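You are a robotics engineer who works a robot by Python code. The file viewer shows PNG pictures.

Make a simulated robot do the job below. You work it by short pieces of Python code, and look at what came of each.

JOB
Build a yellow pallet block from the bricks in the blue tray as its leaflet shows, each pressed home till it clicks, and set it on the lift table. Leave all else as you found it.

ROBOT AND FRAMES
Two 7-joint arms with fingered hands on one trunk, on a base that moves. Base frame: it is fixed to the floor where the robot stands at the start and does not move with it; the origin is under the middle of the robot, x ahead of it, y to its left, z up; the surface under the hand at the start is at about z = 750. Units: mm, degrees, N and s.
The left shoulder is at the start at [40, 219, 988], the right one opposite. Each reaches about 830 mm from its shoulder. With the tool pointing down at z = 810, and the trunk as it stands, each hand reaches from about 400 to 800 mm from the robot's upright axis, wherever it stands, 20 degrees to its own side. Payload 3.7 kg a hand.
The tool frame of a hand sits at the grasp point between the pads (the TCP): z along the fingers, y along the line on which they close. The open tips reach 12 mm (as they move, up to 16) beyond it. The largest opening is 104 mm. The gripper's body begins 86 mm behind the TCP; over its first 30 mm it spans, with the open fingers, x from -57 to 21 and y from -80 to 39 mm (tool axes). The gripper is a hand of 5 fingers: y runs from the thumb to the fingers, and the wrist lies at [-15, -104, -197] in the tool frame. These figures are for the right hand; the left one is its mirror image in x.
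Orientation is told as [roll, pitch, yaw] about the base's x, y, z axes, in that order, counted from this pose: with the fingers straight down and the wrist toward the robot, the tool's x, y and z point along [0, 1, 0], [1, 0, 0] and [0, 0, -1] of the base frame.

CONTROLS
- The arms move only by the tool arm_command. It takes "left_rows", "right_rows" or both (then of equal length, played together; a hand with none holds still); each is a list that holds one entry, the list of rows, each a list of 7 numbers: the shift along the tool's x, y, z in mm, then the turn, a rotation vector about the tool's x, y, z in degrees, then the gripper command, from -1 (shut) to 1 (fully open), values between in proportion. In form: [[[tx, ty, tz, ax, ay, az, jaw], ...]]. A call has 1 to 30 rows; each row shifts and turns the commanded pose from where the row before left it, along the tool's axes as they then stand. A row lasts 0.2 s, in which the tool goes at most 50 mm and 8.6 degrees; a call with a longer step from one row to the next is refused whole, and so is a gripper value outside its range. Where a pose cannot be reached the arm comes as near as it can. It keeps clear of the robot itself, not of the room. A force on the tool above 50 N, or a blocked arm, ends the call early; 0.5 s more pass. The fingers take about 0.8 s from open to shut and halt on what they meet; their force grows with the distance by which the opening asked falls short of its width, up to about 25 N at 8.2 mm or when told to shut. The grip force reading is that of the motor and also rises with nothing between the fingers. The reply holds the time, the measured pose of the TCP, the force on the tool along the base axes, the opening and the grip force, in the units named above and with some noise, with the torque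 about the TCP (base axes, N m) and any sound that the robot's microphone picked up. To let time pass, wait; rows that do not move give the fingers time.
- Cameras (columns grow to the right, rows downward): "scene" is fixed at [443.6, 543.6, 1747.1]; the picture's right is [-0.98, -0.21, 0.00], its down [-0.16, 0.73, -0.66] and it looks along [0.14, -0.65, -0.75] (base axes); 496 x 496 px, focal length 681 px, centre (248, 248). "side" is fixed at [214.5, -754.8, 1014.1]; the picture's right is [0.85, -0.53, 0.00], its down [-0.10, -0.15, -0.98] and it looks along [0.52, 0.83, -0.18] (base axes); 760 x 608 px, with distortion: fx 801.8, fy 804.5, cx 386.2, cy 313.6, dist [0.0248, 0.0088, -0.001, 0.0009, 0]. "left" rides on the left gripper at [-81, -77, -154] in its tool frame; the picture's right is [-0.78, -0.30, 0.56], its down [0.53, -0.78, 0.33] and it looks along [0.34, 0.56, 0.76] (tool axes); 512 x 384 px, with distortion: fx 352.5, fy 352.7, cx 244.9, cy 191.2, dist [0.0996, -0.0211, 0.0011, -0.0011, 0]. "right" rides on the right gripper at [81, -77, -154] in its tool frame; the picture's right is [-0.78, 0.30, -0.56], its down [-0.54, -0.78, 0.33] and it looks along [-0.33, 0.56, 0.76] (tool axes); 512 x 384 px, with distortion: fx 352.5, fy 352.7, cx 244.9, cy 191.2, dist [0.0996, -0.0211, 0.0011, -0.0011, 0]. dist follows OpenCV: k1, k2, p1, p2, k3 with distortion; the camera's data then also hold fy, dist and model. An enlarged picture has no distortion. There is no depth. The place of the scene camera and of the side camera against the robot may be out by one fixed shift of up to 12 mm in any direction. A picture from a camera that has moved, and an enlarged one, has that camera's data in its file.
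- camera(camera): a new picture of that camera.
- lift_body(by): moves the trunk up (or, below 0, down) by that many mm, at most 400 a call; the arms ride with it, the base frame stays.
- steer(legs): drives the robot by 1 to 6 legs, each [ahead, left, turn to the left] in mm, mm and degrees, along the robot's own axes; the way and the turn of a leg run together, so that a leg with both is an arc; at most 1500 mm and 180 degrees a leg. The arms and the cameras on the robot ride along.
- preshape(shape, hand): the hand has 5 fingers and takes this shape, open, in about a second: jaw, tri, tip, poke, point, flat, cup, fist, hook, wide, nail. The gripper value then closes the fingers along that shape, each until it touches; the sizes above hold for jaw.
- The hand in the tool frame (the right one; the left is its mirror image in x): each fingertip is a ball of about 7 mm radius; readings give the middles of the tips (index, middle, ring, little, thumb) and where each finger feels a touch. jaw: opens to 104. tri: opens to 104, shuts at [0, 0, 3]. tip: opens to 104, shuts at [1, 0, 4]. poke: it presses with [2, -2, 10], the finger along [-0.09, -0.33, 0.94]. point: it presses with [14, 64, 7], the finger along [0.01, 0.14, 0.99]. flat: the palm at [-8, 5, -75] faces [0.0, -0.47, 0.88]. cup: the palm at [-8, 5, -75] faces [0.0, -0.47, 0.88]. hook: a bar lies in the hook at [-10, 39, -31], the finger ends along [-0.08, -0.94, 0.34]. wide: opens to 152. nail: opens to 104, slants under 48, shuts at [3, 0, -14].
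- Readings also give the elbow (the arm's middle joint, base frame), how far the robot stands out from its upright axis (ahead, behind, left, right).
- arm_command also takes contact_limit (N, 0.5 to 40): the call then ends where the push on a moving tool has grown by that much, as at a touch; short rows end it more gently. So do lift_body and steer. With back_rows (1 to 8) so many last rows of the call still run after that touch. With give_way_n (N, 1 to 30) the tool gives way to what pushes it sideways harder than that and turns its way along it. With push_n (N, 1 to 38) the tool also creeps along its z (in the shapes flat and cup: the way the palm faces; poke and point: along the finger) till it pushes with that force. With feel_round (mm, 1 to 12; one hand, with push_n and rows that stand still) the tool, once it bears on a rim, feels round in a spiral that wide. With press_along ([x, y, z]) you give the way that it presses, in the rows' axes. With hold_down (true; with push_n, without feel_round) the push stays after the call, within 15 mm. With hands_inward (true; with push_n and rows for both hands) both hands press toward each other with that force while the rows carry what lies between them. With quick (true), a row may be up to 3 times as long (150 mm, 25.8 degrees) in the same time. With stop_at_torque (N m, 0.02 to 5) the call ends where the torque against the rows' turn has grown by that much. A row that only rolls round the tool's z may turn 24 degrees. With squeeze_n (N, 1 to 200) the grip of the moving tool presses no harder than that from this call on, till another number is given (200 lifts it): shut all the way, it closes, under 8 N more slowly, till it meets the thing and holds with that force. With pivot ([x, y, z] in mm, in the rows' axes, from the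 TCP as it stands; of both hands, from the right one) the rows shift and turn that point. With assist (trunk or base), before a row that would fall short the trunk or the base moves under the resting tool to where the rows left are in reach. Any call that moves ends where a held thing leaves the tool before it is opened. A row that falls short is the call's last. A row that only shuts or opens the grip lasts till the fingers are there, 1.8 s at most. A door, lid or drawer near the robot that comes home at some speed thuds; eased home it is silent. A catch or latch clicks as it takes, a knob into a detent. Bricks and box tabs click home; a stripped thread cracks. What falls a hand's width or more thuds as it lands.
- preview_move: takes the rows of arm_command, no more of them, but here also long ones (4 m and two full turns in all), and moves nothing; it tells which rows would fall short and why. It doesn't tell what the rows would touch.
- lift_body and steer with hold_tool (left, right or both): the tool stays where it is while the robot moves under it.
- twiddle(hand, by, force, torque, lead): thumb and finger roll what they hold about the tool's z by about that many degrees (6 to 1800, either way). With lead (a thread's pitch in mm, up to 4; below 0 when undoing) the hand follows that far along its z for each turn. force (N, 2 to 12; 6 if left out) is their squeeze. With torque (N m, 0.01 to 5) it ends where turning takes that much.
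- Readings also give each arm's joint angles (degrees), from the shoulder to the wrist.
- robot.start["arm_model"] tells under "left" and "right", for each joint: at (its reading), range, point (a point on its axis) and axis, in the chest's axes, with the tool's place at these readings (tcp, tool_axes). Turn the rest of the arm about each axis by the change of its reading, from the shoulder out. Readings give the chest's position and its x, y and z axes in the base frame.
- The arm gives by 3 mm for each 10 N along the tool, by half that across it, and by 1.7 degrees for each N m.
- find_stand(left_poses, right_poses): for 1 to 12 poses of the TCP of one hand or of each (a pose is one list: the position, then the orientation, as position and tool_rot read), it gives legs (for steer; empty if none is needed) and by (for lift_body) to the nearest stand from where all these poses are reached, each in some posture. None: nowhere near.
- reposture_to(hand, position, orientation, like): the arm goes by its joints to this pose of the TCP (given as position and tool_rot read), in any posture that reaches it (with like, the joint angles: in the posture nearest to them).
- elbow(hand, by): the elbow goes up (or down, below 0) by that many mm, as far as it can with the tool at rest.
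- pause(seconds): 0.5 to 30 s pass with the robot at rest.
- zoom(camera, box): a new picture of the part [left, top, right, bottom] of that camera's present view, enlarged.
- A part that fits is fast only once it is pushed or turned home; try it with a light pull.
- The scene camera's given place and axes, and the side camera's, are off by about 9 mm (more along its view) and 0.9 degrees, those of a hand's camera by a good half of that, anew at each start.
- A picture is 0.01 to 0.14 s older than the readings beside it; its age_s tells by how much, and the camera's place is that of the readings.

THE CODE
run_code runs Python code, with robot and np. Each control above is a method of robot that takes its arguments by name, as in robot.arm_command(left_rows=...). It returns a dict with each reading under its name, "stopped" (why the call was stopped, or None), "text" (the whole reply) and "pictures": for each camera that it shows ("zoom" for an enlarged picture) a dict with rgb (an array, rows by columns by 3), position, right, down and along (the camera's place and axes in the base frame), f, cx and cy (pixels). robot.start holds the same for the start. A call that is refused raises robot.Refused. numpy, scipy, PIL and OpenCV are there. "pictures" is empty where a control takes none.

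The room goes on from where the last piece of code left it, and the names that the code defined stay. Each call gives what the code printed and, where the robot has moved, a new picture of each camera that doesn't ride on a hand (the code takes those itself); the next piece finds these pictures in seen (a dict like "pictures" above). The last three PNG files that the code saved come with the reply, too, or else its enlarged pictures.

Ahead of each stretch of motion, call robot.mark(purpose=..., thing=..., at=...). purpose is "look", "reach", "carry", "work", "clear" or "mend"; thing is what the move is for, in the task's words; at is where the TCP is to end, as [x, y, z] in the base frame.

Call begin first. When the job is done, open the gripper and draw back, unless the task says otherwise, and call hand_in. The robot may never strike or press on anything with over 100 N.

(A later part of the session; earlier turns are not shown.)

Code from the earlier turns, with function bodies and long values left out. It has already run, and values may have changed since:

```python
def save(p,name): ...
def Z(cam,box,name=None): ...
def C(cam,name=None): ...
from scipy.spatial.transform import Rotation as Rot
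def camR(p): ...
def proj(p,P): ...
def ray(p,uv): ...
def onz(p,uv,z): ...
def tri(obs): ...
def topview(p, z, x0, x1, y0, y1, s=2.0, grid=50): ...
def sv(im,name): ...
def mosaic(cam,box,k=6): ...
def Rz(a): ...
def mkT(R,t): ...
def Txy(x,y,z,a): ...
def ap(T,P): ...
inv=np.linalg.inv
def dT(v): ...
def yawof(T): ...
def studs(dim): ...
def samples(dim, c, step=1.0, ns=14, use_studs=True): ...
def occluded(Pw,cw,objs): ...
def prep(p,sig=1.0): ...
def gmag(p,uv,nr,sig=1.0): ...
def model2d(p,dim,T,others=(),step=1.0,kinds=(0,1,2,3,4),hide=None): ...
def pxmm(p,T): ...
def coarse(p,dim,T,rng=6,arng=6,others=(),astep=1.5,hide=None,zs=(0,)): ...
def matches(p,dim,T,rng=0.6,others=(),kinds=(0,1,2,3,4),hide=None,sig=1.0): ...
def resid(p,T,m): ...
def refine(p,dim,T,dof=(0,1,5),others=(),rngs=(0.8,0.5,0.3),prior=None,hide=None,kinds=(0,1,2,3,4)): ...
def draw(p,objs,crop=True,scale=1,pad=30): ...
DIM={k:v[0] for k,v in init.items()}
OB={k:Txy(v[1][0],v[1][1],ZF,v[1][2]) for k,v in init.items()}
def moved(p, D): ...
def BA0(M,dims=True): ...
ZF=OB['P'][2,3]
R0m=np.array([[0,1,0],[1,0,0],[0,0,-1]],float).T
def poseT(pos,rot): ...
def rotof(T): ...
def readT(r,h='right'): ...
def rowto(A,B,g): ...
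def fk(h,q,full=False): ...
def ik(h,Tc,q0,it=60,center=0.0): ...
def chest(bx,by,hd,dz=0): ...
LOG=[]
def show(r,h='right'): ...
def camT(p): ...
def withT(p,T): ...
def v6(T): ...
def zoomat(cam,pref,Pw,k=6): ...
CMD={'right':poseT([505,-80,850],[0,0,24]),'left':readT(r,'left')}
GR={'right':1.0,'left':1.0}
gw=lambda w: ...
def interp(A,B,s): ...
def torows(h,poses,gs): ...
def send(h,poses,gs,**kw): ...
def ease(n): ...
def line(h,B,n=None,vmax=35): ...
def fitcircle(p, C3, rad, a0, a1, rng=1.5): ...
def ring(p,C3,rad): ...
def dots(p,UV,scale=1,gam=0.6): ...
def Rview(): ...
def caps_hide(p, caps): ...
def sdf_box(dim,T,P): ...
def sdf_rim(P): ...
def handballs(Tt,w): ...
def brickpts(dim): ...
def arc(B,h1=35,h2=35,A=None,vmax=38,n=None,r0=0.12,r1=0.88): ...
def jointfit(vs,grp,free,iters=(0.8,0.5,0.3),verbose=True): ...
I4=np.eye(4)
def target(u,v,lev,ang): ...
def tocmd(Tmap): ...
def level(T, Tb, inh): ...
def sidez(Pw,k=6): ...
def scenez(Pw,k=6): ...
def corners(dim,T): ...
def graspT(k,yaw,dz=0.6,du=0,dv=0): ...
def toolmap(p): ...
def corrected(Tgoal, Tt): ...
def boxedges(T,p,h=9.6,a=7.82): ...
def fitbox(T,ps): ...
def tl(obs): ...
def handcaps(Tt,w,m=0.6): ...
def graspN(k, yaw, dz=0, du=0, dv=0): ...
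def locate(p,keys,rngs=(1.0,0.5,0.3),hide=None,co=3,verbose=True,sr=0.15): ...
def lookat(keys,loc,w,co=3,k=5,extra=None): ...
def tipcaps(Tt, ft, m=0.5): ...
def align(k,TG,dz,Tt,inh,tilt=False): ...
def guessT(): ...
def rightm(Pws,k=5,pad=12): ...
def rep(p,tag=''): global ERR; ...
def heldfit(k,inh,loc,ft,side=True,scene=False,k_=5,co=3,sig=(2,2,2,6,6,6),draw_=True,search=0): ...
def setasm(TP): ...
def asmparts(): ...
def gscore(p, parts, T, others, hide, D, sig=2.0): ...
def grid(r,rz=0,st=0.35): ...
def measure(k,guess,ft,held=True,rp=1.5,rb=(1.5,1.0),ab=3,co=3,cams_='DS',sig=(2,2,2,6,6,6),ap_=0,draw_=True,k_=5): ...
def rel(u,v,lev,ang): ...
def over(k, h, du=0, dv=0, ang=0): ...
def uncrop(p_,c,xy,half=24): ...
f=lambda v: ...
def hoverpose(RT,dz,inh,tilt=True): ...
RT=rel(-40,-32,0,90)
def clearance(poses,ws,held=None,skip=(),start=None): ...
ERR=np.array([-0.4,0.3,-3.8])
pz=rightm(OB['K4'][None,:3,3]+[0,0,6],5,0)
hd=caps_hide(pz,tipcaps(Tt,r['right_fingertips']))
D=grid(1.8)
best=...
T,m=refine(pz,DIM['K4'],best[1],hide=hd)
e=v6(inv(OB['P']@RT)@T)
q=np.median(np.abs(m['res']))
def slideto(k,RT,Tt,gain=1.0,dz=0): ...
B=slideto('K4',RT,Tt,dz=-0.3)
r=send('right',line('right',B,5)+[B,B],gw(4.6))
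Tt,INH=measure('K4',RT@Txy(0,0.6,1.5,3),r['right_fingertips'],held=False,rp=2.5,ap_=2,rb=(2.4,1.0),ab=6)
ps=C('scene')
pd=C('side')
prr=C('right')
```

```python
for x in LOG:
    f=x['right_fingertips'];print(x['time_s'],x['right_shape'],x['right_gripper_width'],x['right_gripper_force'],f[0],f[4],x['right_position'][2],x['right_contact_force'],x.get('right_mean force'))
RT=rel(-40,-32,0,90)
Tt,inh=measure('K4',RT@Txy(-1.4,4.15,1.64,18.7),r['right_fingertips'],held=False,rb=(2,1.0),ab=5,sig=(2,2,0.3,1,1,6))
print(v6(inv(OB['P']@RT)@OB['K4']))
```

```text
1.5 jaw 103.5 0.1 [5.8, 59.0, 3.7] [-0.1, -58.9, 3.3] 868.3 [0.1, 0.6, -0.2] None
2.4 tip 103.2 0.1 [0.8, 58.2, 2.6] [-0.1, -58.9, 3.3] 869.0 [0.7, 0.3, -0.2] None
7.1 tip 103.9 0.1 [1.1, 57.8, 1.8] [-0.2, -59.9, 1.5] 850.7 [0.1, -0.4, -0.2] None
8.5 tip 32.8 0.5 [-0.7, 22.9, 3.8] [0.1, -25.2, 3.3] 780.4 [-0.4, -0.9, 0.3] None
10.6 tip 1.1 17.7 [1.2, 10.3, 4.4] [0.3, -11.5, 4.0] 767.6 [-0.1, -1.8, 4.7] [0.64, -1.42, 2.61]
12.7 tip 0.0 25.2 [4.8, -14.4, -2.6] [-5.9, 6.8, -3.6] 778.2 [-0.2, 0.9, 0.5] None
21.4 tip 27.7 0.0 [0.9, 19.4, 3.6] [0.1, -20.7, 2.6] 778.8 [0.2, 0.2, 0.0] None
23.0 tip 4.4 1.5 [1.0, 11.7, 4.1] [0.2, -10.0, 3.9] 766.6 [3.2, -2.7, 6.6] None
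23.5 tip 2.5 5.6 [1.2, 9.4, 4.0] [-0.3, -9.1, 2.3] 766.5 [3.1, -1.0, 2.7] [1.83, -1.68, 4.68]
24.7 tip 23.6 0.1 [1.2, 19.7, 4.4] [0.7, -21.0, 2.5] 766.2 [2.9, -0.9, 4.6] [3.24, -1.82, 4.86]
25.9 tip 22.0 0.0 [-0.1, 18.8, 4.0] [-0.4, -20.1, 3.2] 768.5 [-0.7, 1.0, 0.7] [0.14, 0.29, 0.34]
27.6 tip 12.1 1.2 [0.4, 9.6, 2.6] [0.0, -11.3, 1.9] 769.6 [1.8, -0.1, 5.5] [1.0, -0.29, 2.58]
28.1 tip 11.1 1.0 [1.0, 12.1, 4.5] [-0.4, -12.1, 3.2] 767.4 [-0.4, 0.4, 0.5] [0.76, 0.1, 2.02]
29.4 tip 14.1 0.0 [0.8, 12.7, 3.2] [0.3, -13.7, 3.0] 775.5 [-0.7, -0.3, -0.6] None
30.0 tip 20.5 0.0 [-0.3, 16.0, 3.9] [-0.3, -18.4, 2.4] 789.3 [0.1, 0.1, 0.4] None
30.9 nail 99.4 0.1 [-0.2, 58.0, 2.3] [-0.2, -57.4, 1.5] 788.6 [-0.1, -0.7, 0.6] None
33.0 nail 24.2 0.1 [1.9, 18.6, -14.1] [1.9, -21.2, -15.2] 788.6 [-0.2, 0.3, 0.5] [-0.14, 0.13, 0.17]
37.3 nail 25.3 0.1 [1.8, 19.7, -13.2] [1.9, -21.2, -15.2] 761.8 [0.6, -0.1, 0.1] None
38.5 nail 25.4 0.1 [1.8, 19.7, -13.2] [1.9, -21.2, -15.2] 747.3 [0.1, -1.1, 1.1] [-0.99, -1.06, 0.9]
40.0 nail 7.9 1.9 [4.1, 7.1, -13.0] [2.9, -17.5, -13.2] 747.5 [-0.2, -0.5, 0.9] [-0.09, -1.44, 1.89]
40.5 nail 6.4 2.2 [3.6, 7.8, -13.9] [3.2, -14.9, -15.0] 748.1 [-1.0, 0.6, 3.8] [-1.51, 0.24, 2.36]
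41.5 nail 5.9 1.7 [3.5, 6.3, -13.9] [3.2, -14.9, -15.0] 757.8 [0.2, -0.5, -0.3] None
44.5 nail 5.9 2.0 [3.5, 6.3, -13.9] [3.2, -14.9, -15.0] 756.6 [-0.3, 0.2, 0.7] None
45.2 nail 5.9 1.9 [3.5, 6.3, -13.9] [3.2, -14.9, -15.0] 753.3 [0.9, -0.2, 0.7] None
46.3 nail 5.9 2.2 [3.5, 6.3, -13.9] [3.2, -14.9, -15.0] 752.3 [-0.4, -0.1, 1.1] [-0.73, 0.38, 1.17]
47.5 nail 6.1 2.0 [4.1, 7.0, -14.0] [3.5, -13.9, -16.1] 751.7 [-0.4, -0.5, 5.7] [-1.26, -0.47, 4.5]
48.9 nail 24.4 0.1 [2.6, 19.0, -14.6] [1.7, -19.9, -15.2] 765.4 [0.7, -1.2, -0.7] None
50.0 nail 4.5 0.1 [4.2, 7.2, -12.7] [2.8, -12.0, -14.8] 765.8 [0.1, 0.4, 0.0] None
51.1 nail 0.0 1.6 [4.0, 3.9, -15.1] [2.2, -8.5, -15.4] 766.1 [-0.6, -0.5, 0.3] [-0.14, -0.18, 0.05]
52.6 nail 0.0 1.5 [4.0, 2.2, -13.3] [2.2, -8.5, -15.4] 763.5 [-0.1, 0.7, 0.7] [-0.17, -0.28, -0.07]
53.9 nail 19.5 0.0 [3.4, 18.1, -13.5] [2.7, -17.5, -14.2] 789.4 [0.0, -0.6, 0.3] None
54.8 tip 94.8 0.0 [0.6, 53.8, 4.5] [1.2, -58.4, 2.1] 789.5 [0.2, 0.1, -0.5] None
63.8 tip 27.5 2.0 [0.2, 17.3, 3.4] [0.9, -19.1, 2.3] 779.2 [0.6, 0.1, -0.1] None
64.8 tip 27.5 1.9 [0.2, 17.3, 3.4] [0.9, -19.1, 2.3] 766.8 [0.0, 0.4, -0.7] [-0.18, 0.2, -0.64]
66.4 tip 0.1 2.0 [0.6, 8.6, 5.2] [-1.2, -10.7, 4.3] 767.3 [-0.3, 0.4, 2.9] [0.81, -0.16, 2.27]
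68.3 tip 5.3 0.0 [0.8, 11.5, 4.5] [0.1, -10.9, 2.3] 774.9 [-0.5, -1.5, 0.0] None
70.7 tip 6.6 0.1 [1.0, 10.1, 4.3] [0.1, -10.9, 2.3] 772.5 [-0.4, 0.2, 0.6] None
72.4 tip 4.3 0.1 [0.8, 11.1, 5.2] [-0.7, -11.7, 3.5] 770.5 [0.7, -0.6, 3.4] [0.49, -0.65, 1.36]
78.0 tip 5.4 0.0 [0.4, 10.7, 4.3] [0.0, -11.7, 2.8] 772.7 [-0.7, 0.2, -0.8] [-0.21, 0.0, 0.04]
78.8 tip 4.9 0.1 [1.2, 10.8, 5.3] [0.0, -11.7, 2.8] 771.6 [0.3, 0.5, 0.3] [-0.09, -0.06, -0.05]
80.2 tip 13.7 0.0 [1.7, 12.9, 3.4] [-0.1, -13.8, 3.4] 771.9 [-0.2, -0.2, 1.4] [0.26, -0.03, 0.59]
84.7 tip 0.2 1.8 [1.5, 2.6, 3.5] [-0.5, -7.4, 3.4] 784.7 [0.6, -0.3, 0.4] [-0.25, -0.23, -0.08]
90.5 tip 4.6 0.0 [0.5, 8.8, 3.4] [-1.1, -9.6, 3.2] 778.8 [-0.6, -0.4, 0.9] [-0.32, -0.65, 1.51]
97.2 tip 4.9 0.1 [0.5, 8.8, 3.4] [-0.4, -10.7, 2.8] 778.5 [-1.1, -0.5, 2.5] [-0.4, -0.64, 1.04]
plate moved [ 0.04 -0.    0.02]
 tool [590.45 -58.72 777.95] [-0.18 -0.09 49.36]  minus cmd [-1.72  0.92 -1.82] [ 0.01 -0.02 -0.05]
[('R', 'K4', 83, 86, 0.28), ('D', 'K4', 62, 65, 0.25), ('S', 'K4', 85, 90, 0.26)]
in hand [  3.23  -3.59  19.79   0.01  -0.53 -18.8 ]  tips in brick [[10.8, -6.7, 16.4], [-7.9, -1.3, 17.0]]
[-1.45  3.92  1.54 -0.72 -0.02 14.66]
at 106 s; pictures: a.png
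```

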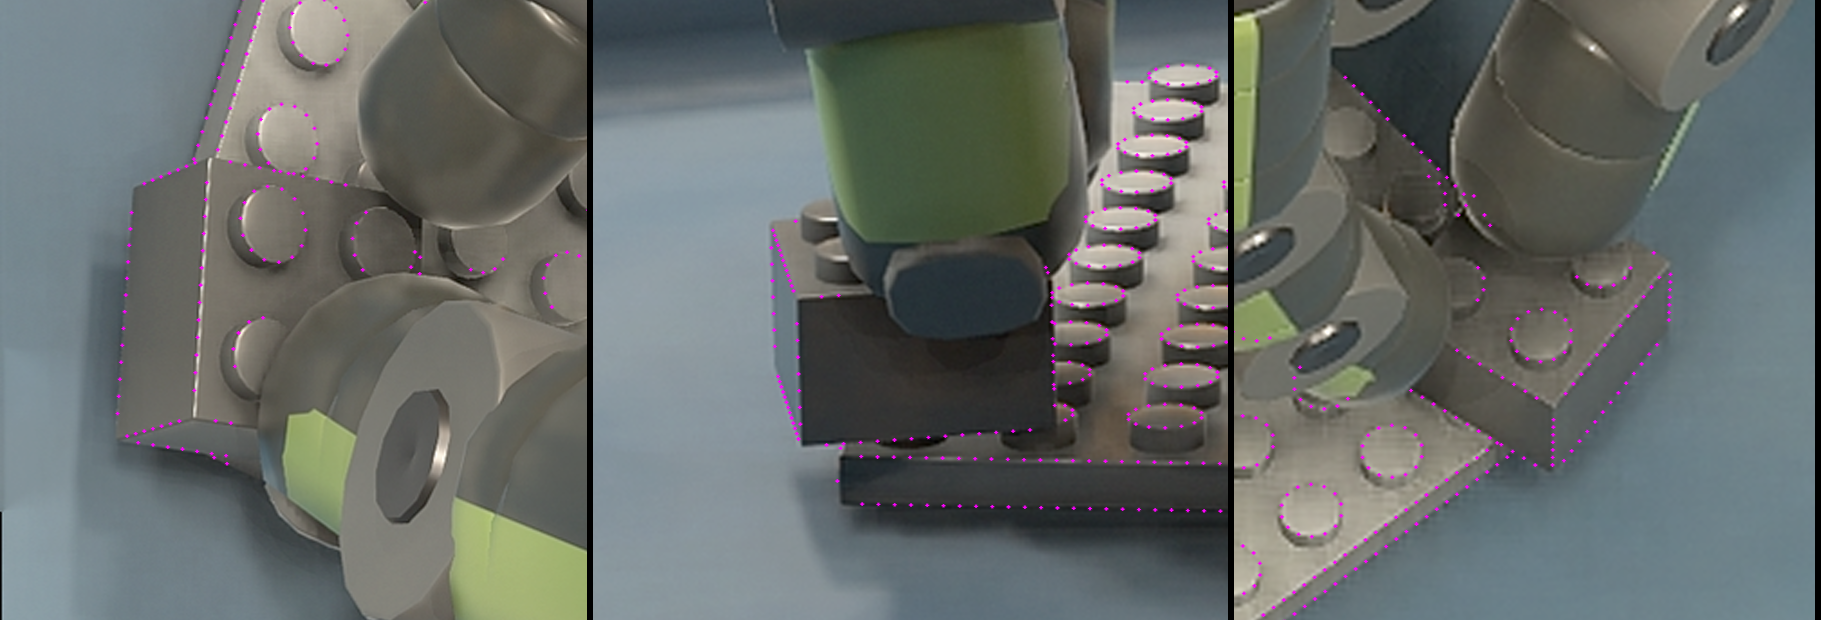

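```python
def tiltx(a): return mkT(Rot.from_rotvec([np.radians(a),0,0]).as_matrix(),[0,0,0])
def cmdof(Tmap):
    B=tocmd(Tmap);B[:3,3]-=ERR;return B
Tb=OB['K4'];G=poseT([*Tb[:2,3],ZF+4.9+13.5],[0,0,yawof(Tb)])@tiltx(-4)
B=cmdof(G);A=CMD['right'].copy()
robot.mark(purpose='mend',thing='black 2x2 brick',at=G[:3,3].tolist())
U=Txy(0,0,4,0)@A;V=B.copy();V[2,3]=U[2,3]
ps=[U,interp(U,V,0.3),interp(U,V,0.7),V,interp(V,B,0.5),interp(V,B,0.85),B,B,B]
gs=[gw(4.6),gw(25),gw(25),gw(25),gw(25),gw(25),gw(25),gw(25),gw(25)]
r=send('right',ps,gs,squeeze_n=2)
print(r['right_fingertips'])
Tt,inh=measure('K4',inv(OB['P'])@OB['K4'],r['right_fingertips'],held=False,rb=(1,1.0),ab=3,sig=(2,2,0.3,1,1,6))
print(v6(inv(OB['P']@RT)@OB['K4']),Tt[2,3]-ZF-4.9)
```

```text
t 108.4 pos [586.5, -58.7, 769.5] rot [0.0, -4.0, 68.3] F [-0.3, 0.1, 0.4] Tq [0.0, -0.02, 0.03] w 23.6 gf 0.1 stopped: None
    {'left_mean force': [0.15, 0.15, 0.01], 'right_mean force': [0.27, 0.0, 0.2], "right joints allow a turn about the tool's z of": [190.0, -140.0]}
[[-0.3, 19.2, 3.9], [-9.4, -4.5, -47.1], [-25.4, -7.5, -55.0], [-36.0, -8.7, -62.1], [-0.3, -19.8, 3.2]]
plate moved [-0.01  0.07  0.02]
 tool [587.06 -59.96 770.35] [-0.07 -4.01 68.13]  minus cmd [-0.39  0.33 -3.26] [-0.07 -0.01 -0.03]
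[('R', 'K4', 150, 151, 0.48), ('D', 'K4', 53, 57, 0.54), ('S', 'K4', 114, 127, 0.27)]
in hand [ 1.51 -0.72 12.06  4.02 -0.98  0.06]  tips in brick [[19.3, -1.9, 9.5], [-19.7, -2.0, 7.5]]
[-1.45  3.98  1.67 -1.03 -0.12 14.51] 12.05424849107519
at 108 s; pictures: scene, side, a.png
```

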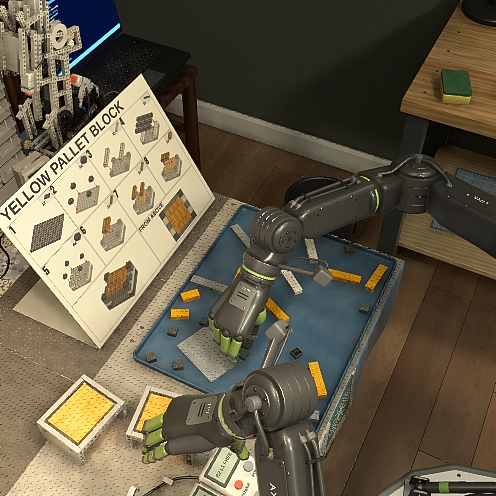

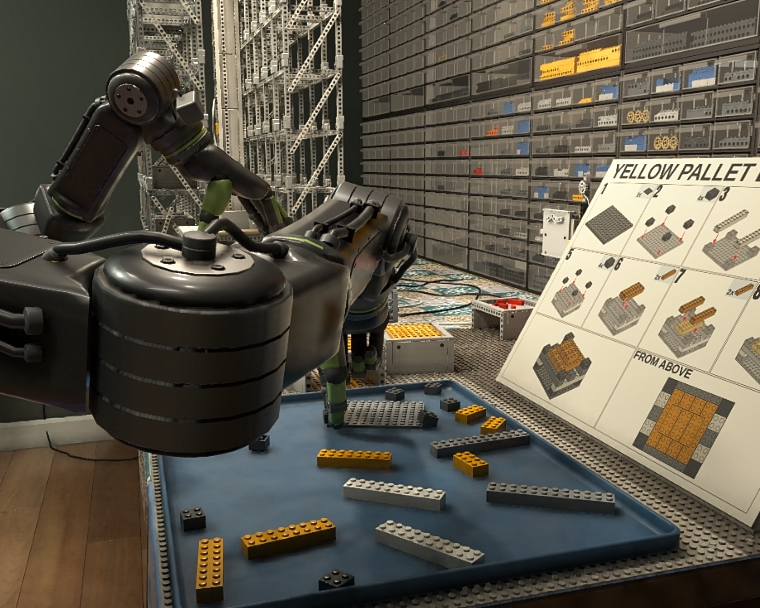

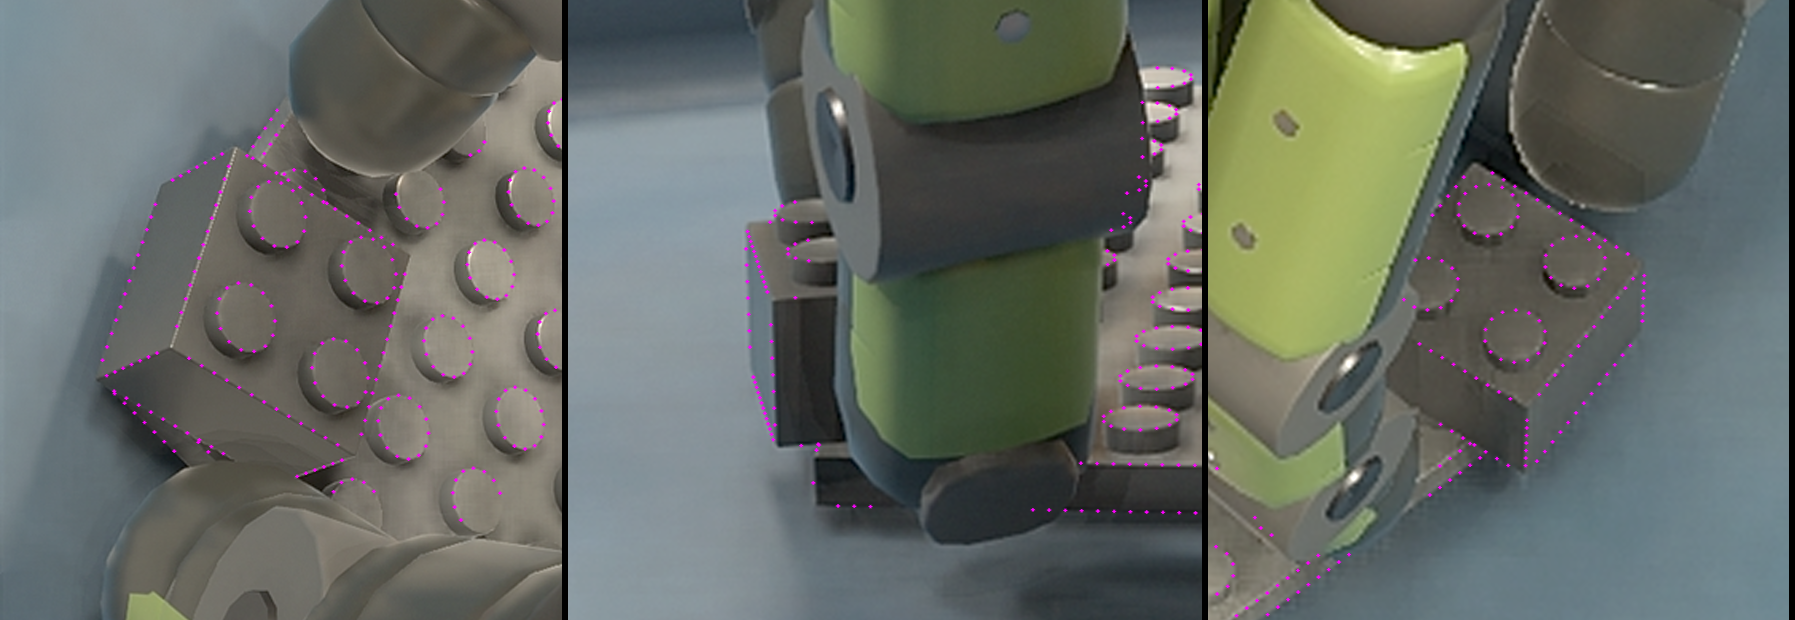

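```python
Tb=OB['K4'];G=poseT([*Tb[:2,3],ZF+4.9+13.1],[0,0,yawof(Tb)])@tiltx(-4)@Txy(-0.3,0,0,0)
B=corrected(G,Tt)
robot.mark(purpose='mend',thing='black 2x2 brick',at=G[:3,3].tolist())
r=send('right',[B,B,B,B,B],[gw(25),gw(25),gw(6),gw(6),gw(6)],squeeze_n=2)
print(r['right_fingertips'])
U=Txy(0,0,2.5,0)@B
r=send('right',[interp(B,U,.5),U,U],gw(6))
print(r['right_fingertips'])
g=inv(G)@Tb
Tt,inh=measure('K4',g,r['right_fingertips'],held=True,rb=(2,1.0),ab=5)
print(v6(inv(OB['P']@RT)@OB['K4']),Tt[2,3]-ZF-4.9)
```

```text
t 110.3 pos [586.1, -58.7, 774.2] rot [-0.1, -4.1, 68.2] F [1.5, -0.6, 2.8] Tq [-0.03, 0.04, 0.0] w 8.2 gf 1.9 stopped: None
    {'left_mean force': [0.17, -0.03, 0.12], 'right_mean force': [0.59, -0.22, 1.78], 'right_touch': [[0.8, 7.4, 6.2], None, None, None, None], "right joints allow a turn about the tool's z of": [190.0, -140.0]}
[[1.0, 10.0, 3.8], [-8.3, -4.4, -50.7], [-25.0, -7.4, -58.9], [-35.5, -8.3, -64.9], [0.7, -11.4, 3.6]]
t 111.4 pos [586.2, -59.5, 774.8] rot [-0.1, -4.0, 68.2] F [1.3, -0.8, 3.4] Tq [-0.05, 0.02, 0.0] w 6.4 gf 1.5 stopped: None
    {'right_touch': [None, None, None, None, [1.3, -6.9, 6.1]], "right joints allow a turn about the tool's z of": [190.0, -140.0]}
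[[0.9, 6.9, 3.0], [-8.3, -4.4, -50.7], [-23.6, -6.8, -59.4], [-36.4, -7.9, -63.8], [-0.1, -8.7, 2.1]]
plate moved [-0.69 -0.79  0.03]
 tool [586.57 -59.11 775.31] [ 0.05 -4.01 68.18]  minus cmd [ 0.19  0.62 -1.85] [-0.01 -0.02  0.11]
[('R', 'K4', 12, 42, 0.79), ('D', 'K4', 36, 47, 0.4), ('S', 'K4', 20, 39, 1.09)]
in hand [ 0.31 -1.36 13.57  0.69 -0.64  4.58]  tips in brick [[8.1, 1.1, 10.7], [-7.4, -1.1, 11.4]]
[-0.46  2.94  5.09  0.   -3.35 10.02] 17.019543998219866
at 112 s; pictures: scene, side, a.png
```

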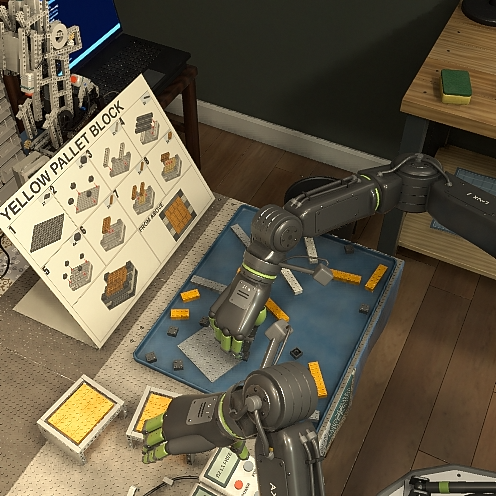

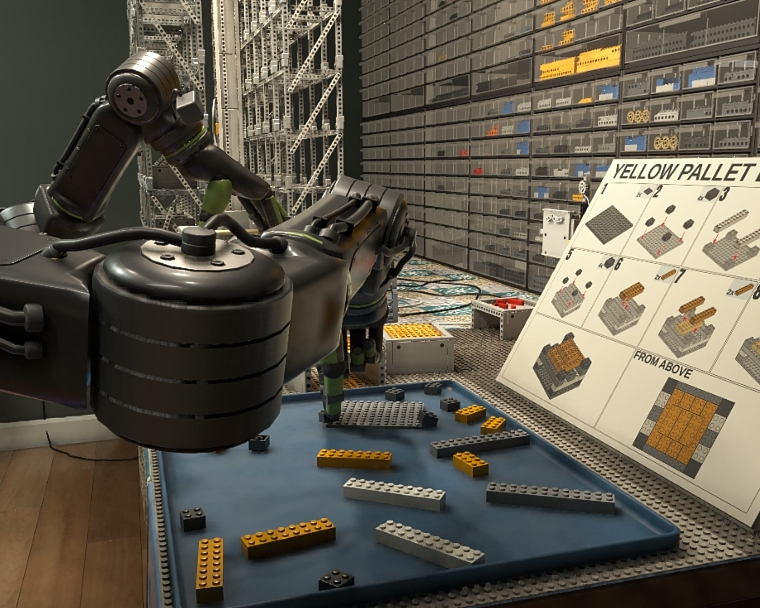

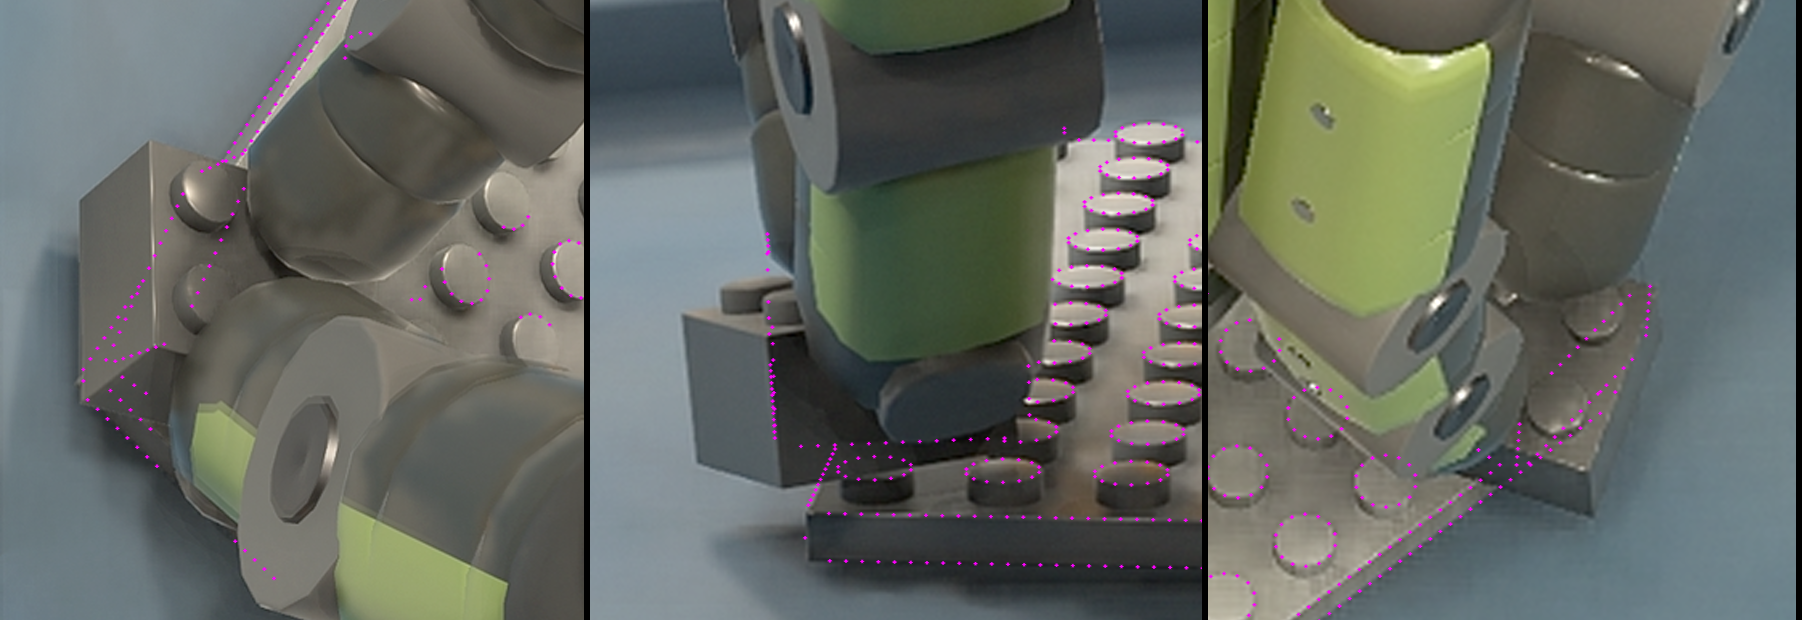

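```python
for x in LOG:
    ex={k:v for k,v in x.items() if 'touch' in k or 'sound' in k or 'slip' in k or 'held' in k}
    f=x['right_fingertips']
    print(x['time_s'],x['right_shape'],x['right_gripper_width'],x['right_gripper_force'],'gap',round(f[0][1]-f[4][1]-15.1,1),ex,x['stopped'])
print(LOG[4]['text'])
```

```text
1.5 jaw 103.5 0.1 gap 102.8 {} None
2.4 tip 103.2 0.1 gap 102.0 {} None
7.1 tip 103.9 0.1 gap 102.6 {} None
8.5 tip 32.8 0.5 gap 33.0 {} None
10.6 tip 1.1 17.7 gap 6.7 {} None
12.7 tip 0.0 25.2 gap -36.3 {} None
21.4 tip 27.7 0.0 gap 25.0 {} None
23.0 tip 4.4 1.5 gap 6.6 {} None
23.5 tip 2.5 5.6 gap 3.4 {'right_touch': [[1.8, 8.9, 4.0], None, None, None, [-0.7, -6.5, 4.0]]} None
24.7 tip 23.6 0.1 gap 25.6 {} None
25.9 tip 22.0 0.0 gap 23.8 {} None
27.6 tip 12.1 1.2 gap 5.8 {} None
28.1 tip 11.1 1.0 gap 9.1 {} None
29.4 tip 14.1 0.0 gap 11.3 {} stopped in row 3 (right hand): the held thing left the tool; the commanded pose is now the measured one
30.0 tip 20.5 0.0 gap 19.3 {} None
30.9 nail 99.4 0.1 gap 100.3 {} None
33.0 nail 24.2 0.1 gap 24.7 {} None
37.3 nail 25.3 0.1 gap 25.8 {} None
38.5 nail 25.4 0.1 gap 25.8 {} None
40.0 nail 7.9 1.9 gap 9.5 {'right_touch': [[0.3, 2.9, -8.1], None, None, None, [-0.2, -13.4, -9.1]]} None
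40.5 nail 6.4 2.2 gap 7.6 {} None
41.5 nail 5.9 1.7 gap 6.1 {'right_touch': [[3.1, 4.7, -13.1], None, None, None, [3.3, -12.6, -14.3]]} None
44.5 nail 5.9 2.0 gap 6.1 {'right_touch': [[3.8, 4.3, -13.6], None, None, None, [3.2, -11.2, -16.0]]} None
45.2 nail 5.9 1.9 gap 6.1 {'right_touch': [[3.8, 4.7, -12.7], None, None, None, [2.2, -12.5, -15.0]]} None
46.3 nail 5.9 2.2 gap 6.1 {'right_touch': [[3.3, 3.8, -14.3], None, None, None, [2.4, -12.1, -15.1]]} None
47.5 nail 6.1 2.0 gap 5.8 {'right_touch': [[4.0, 3.1, -13.4], None, None, None, [2.3, -11.1, -13.2]]} None
48.9 nail 24.4 0.1 gap 23.8 {} None
50.0 nail 4.5 0.1 gap 4.1 {} None
51.1 nail 0.0 1.6 gap -2.7 {} None
52.6 nail 0.0 1.5 gap -4.4 {} None
53.9 nail 19.5 0.0 gap 20.5 {} None
54.8 tip 94.8 0.0 gap 97.1 {} None
63.8 tip 27.5 2.0 gap 21.3 {} None
64.8 tip 27.5 1.9 gap 21.3 {} None
66.4 tip 0.1 2.0 gap 4.2 {'right_touch': [[0.6, 7.8, 4.8], None, None, None, [-1.3, -8.0, 3.9]]} None
68.3 tip 5.3 0.0 gap 7.3 {'right_touch': [[1.4, 8.5, 4.2], None, None, None, [0.0, -7.8, 2.9]]} None
70.7 tip 6.6 0.1 gap 5.9 {'right_touch': [[0.5, 8.5, 3.4], None, None, None, [0.2, -7.5, 3.2]]} None
72.4 tip 4.3 0.1 gap 7.7 {} None
78.0 tip 5.4 0.0 gap 7.3 {'right_touch': [[1.5, 8.0, 3.7], None, None, None, [0.0, -7.8, 2.8]]} None
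78.8 tip 4.9 0.1 gap 7.4 {'right_touch': [[1.8, 8.9, 3.8], None, None, None, [-0.3, -7.2, 2.9]]} None
80.2 tip 13.7 0.0 gap 11.6 {} None
84.7 tip 0.2 1.8 gap -5.1 {} None
90.5 tip 4.6 0.0 gap 3.3 {} None
97.2 tip 4.9 0.1 gap 4.4 {} None
108.4 tip 23.6 0.1 gap 23.9 {} None
110.3 tip 8.2 1.9 gap 6.3 {'right_touch': [[0.8, 7.4, 6.2], None, None, None, None]} None
111.4 tip 6.4 1.5 gap 0.5 {'right_touch': [None, None, None, None, [1.3, -6.9, 6.1]]} None
time_s: 10.6
left_position: [589.8, 176.8, 899.0]
left_tool_rot: [0.0, 0.0, 0.0]
left_contact_force: [0.7, 0.6, 0.1]
left_mean force: [-0.17, -0.18, -0.24]
left_ft_torque: [-0.03, -0.02, -0.03]
left_gripper_width: 103.9
left_gripper_force: 0.1
left_shape: jaw
left_fingertips: [[-5.6, 57.8, 2.7], [11.0, 59.2, 3.5], [28.7, 60.4, -0.1], [42.6, 56.7, -18.9], [-0.5, -59.1, 1.8]]
left_joint angles: [71.2, 26.3, -43.8, 105.2, 44.1, -110.1, 49.5]
left_elbow: [382.6, 398.7, 914.8]
right_position: [510.4, -73.6, 767.6]
right_tool_rot: [-0.1, 0.1, 24.4]
right_contact_force: [-0.1, -1.8, 4.7]
right_mean force: [0.64, -1.42, 2.61]
right_ft_torque: [-0.01, -0.08, -0.1]
right_gripper_width: 1.1
right_gripper_force: 17.7
right_shape: tip
right_fingertips: [[1.2, 10.3, 4.4], [-9.1, -4.1, -47.0], [-24.8, -6.5, -55.0], [-37.3, -8.8, -61.1], [0.3, -11.5, 4.0]]
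right_joint angles: [79.5, 51.1, -83.4, 124.4, 54.7, -68.6, 53.3]
right_elbow: [316.0, -406.9, 953.4]
right joints allow a turn about the tool's z of: [120.0, -210.0]
trunk travel left (down, up): [-230.0, 242.0]
robot x, y, heading: [64.0, 52.0, 0.0]
stands out: [603.0, 426.0, 421.0, 519.0]
chest position: [64.5, 49.7, 992.0]
chest axes: [[1.0, 0.0, -0.0014], [0.0, 1.0, 0.0006], [0.0014, -0.0006, 1.0]]
at 112 s; pictures: none, as the robot has not moved
```

```python
A=CMD['right'].copy()
U=Txy(0,0,22,0)@A@tiltx(4)
robot.mark(purpose='mend',thing='black 2x2 brick',at=U[:3,3].tolist())
r=send('right',[interp(A,U,s) for s in(0.1,0.3,0.6,0.87,1)],[gw(8),gw(14),gw(24),gw(40),gw(50)],squeeze_n=200)
r=robot.preshape(shape='nail',hand='right');show(r);SHAPE='nail';GR['right']=1
print(r['right_fingertips'])
P=np.concatenate([corners(DIM['K4'],OB['K4']),corners(DIM['P'],OB['P'])])
pr=rightm(P,5);pz=sidez(OB['K4'][:3,3]);pc=scenez(OB['K4'][:3,3])
save(pr,'r.png');save(pz,'d.png');save(pc,'s.png')
```

```text
t 113.8 pos [584.8, -58.3, 795.6] rot [0.1, -0.1, 68.2] F [-0.6, 0.0, -0.3] Tq [0.0, 0.01, -0.01] w 47.6 gf 0.0 stopped: None
    {"right joints allow a turn about the tool's z of": [200.0, -130.0]}
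t 114.7 pos [584.9, -58.4, 795.6] rot [0.1, -0.1, 68.2] F [-0.2, -0.4, -1.5] Tq [0.03, 0.01, 0.0] w 93.5 gf 0.0 stopped: None
[[-0.1, 57.6, 2.1], [-9.0, -4.1, -46.9], [-24.8, -6.7, -54.6], [-36.1, -7.7, -61.8], [-0.7, -59.0, 2.3]]
at 117 s; pictures: scene, side, r.png, d.png, s.png
```

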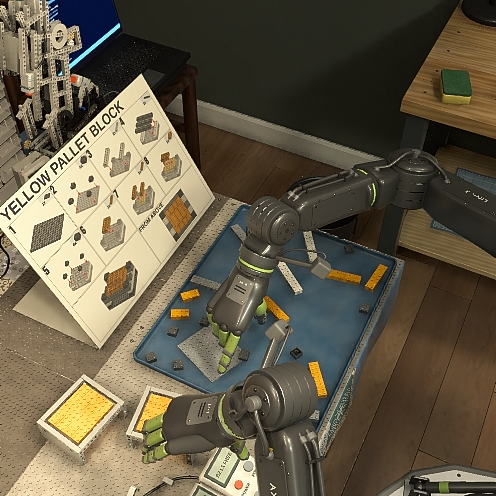

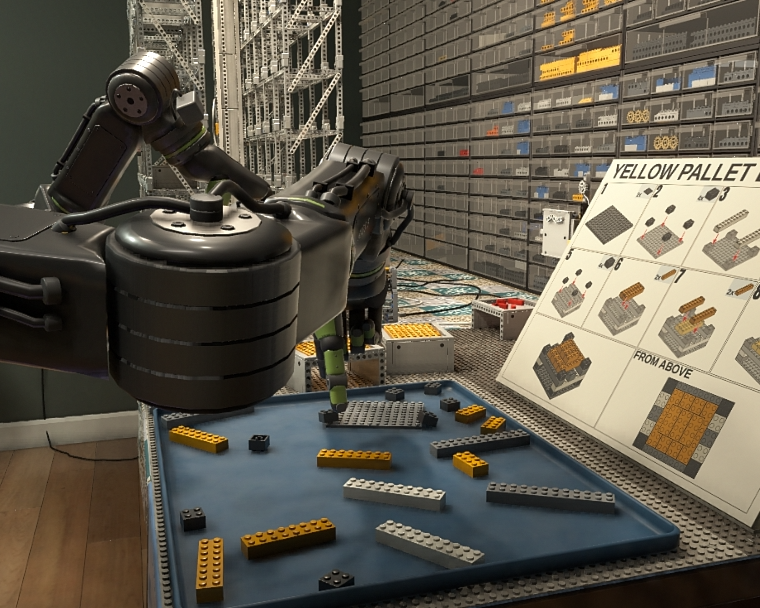

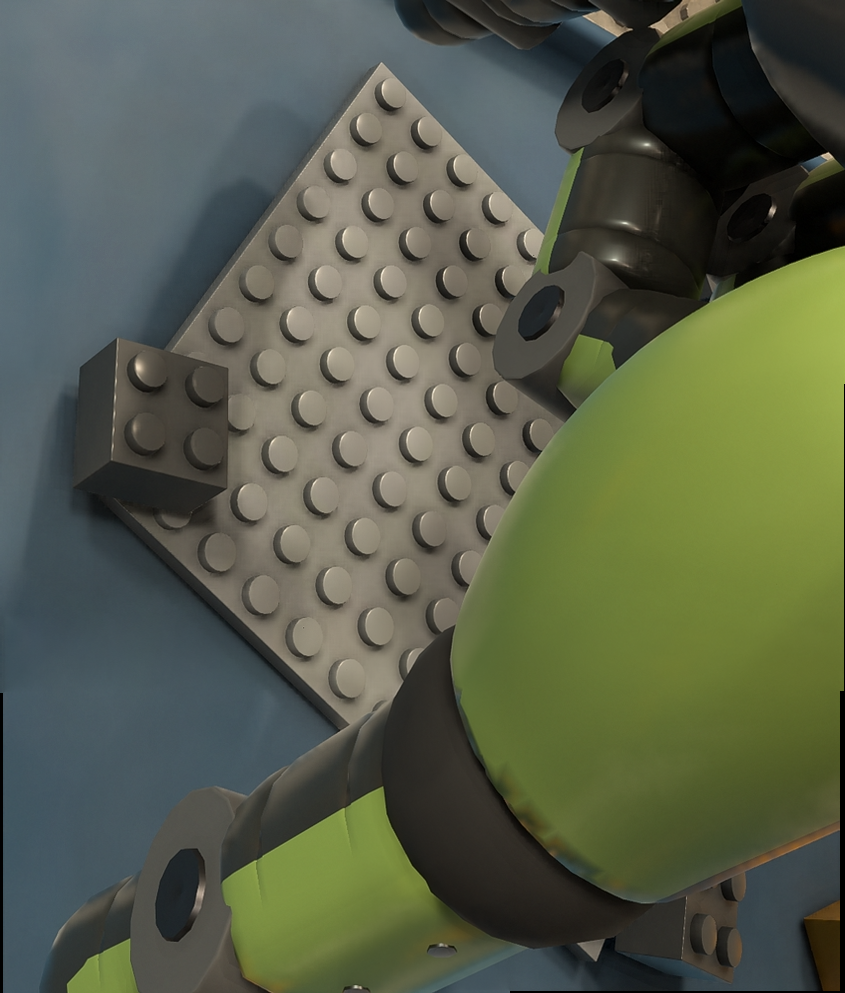

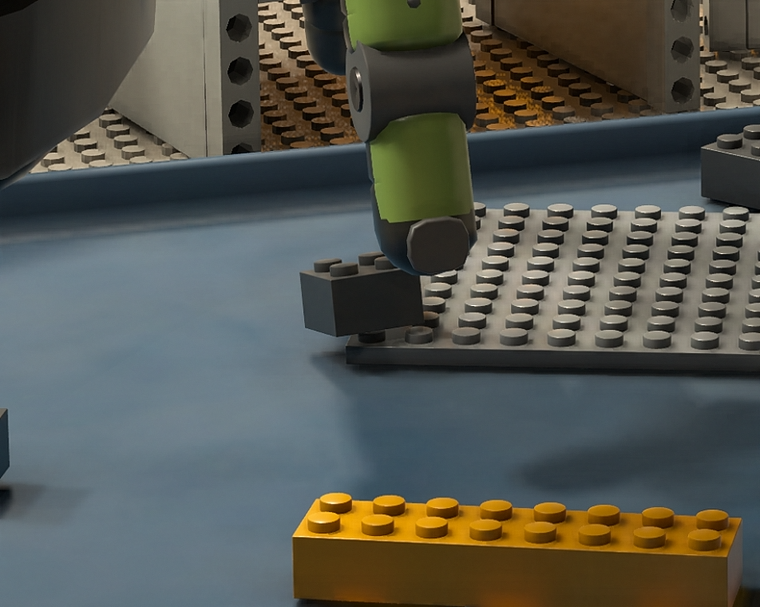

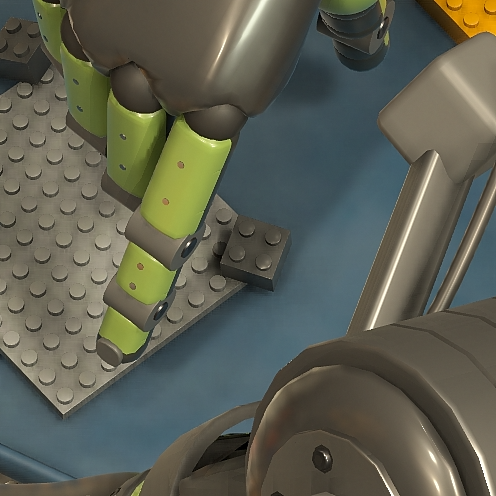

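```python
Tt,inh=measure('K4',RT@Txy(0,6,1.2,33)@mkT(Rot.from_euler('xy',[-5,0],degrees=True).as_matrix(),[0,0,0]),r['right_fingertips'],held=False,rb=(3,1.0),ab=8,sig=(3,3,2,8,8,8))
print(v6(inv(OB['P']@RT)@OB['K4']),v6(OB['K4']))
```

```text
plate moved [-0.1   0.06 -0.02]
 tool [586.38 -59.28 795.16] [ 0.09 -0.21 68.08]  minus cmd [-0.01  0.44 -4.  ] [ 0.03 -0.22  0.01]
[('R', 'K4', 146, 155, 0.27), ('D', 'K4', 93, 113, 0.24), ('S', 'K4', 145, 155, 0.23)]
in hand [  2.97  -0.43  37.11  10.7   -2.45 -14.58]  tips in brick [[47.8, -18.4, 44.5], [-63.2, 10.7, 23.5]]
[-1.37  5.52  1.46 -3.73 10.18 29.08] [583.71 -58.75 755.44  -8.55   8.01  82.44]
at 120 s; pictures: a.png
```

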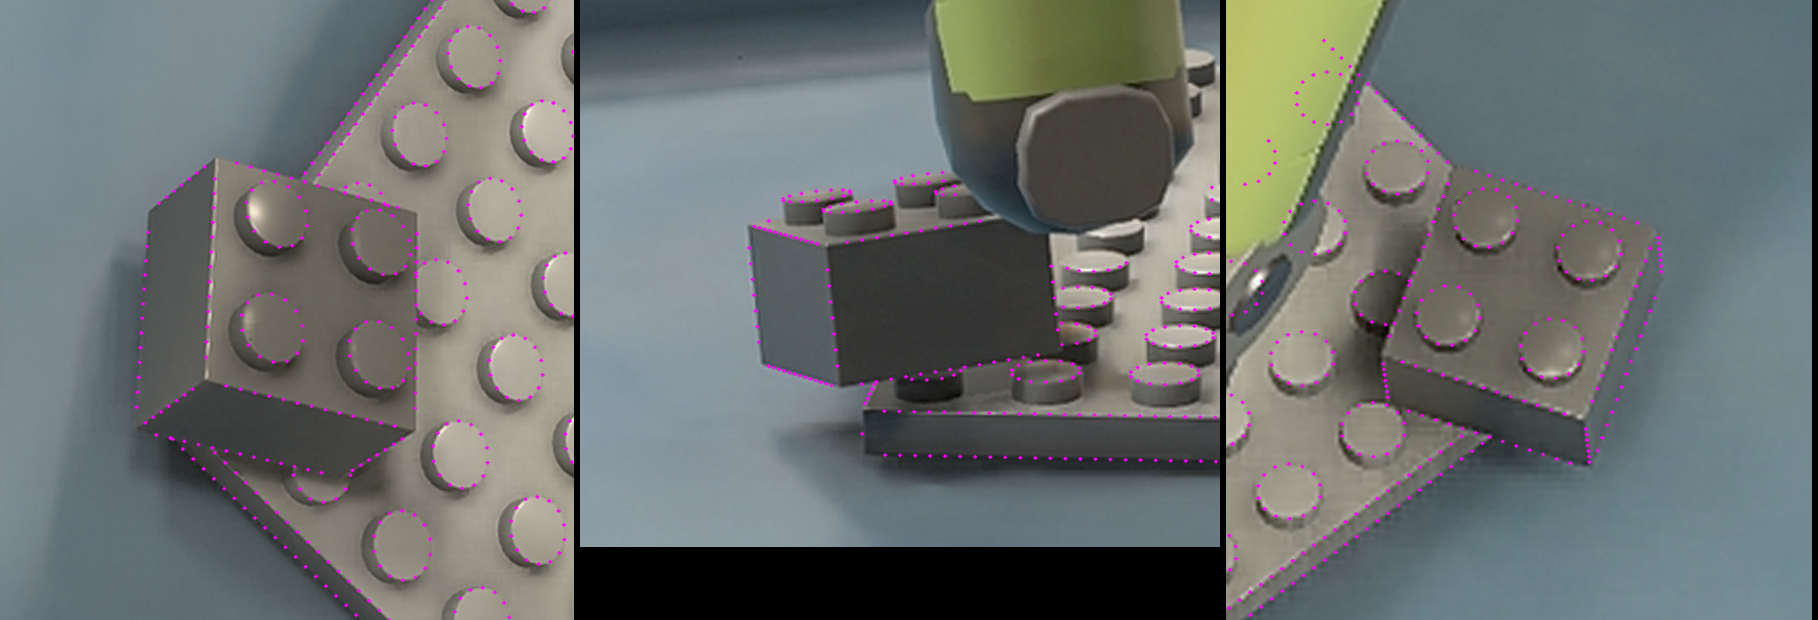

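```python
Tb=OB['K4'];print(Tb[:3,:3].round(3))
def nailT(Tb,h=5.5,q=0,dx=1.8,dy=-2.5):
    # tool pose for a nail pinch along the brick's x (q=0) or y (q=90), nails h above its bottom
    return Tb@Txy(0,0,h-6.5,q)@mkT(R0m,[0,0,0])@Txy(-dx,-dy,0,0)
for q in(0,-90,90):
    G=nailT(Tb,q=q);print(q,G[:3,3],rotof(G))
    for w in(26,16):
        cs=handcaps(G,w,0);print('  low',[round(min(a[2],b[2])-R_-ZF,1) for a,b,R_ in cs[:6]],[ap(inv(OB['P']),b)[:2].round(0).tolist() for a,b,R_ in (cs[0],cs[3])])
```

```text
[[ 0.13 -0.99  0.01]
 [ 0.97  0.12  0.19]
 [-0.18 -0.02  0.98]]
0 [585.81 -56.73 754.03] [-1.04 10.67 82.61]
  low [np.float64(5.5), np.float64(4.1), np.float64(24.7), np.float64(13.9), np.float64(21.0), np.float64(46.3)] [[-65.0, 2.0], [-25.0, -64.0]]
  low [np.float64(6.4), np.float64(5.0), np.float64(25.2), np.float64(13.0), np.float64(20.1), np.float64(45.9)] [[-62.0, -2.0], [-27.0, -60.0]]
-90 [585.96 -61.01 754.84] [-10.68  -1.02  -7.2 ]
  low [np.float64(10.5), np.float64(12.0), np.float64(35.5), np.float64(10.2), np.float64(13.2), np.float64(37.3)] [[-13.0, -13.0], [-82.0, -53.0]]
  low [np.float64(10.4), np.float64(11.9), np.float64(35.5), np.float64(10.3), np.float64(13.3), np.float64(37.3)] [[-18.0, -15.0], [-77.0, -51.0]]
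90 [581.46 -56.87 754.08] [ 10.68   1.02 172.8 ]
  low [np.float64(9.8), np.float64(10.4), np.float64(34.4), np.float64(10.8), np.float64(13.5), np.float64(38.3)] [[-81.0, -49.0], [-13.0, -8.0]]
  low [np.float64(9.8), np.float64(10.4), np.float64(34.4), np.float64(10.7), np.float64(13.4), np.float64(38.2)] [[-77.0, -47.0], [-18.0, -10.0]]
at 120 s; pictures: none, as the robot has not moved
```

```python
G=nailT(OB['K4'],h=5.5);A=CMD['right'].copy()
H=cmdof(G@Txy(0,0,-30,0));B=cmdof(G@Txy(0,0,-3,0))
robot.mark(purpose='reach',thing='black 2x2 brick',at=G[:3,3].tolist())
ps=[interp(A,H,s) for s in(0.15,0.45,0.75,1)]+[interp(H,B,s) for s in(0.15,0.35,0.6,0.82,0.95,1,1)]
r=send('right',ps,gw(26))
print(r['right_fingertips'])
Tt,inh=measure('K4',inv(OB['P'])@OB['K4'],r['right_fingertips'],held=False,rb=(1,1.0),ab=3,sig=(2,2,1,3,3,6))
print(v6(inv(OB['P']@RT)@OB['K4']))
```

```text
t 122.9 pos [583.6, -56.8, 761.3] rot [-1.0, 10.5, 82.6] F [-0.6, -0.8, -0.5] Tq [0.03, -0.01, -0.01] w 27.0 gf 0.1 stopped: None
    {"right joints allow a turn about the tool's z of": [220.0, -80.0]}
[[1.8, 21.2, -13.6], [-9.0, -4.1, -46.9], [-24.8, -6.7, -54.6], [-36.1, -7.7, -61.8], [2.1, -21.6, -15.2]]
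plate moved [-0.    0.02 -0.02]
 tool [585.09 -56.15 760.63] [-1.07 10.52 82.5 ]  minus cmd [-0.49  0.14 -2.96] [-0.03 -0.15 -0.1 ]
[('R', 'K4', 135, 138, 0.27), ('D', 'K4', 81, 89, 0.26), ('S', 'K4', 55, 72, 0.27)]
in hand [ 1.38 -1.99  3.    0.35 -0.09 -0.05]  tips in brick [[23.1, 0.4, 16.7], [-19.7, 0.7, 18.1]]
[-1.43  5.5   1.43 -3.87 10.35 29.05]
at 123 s; pictures: scene, side, a.png
```

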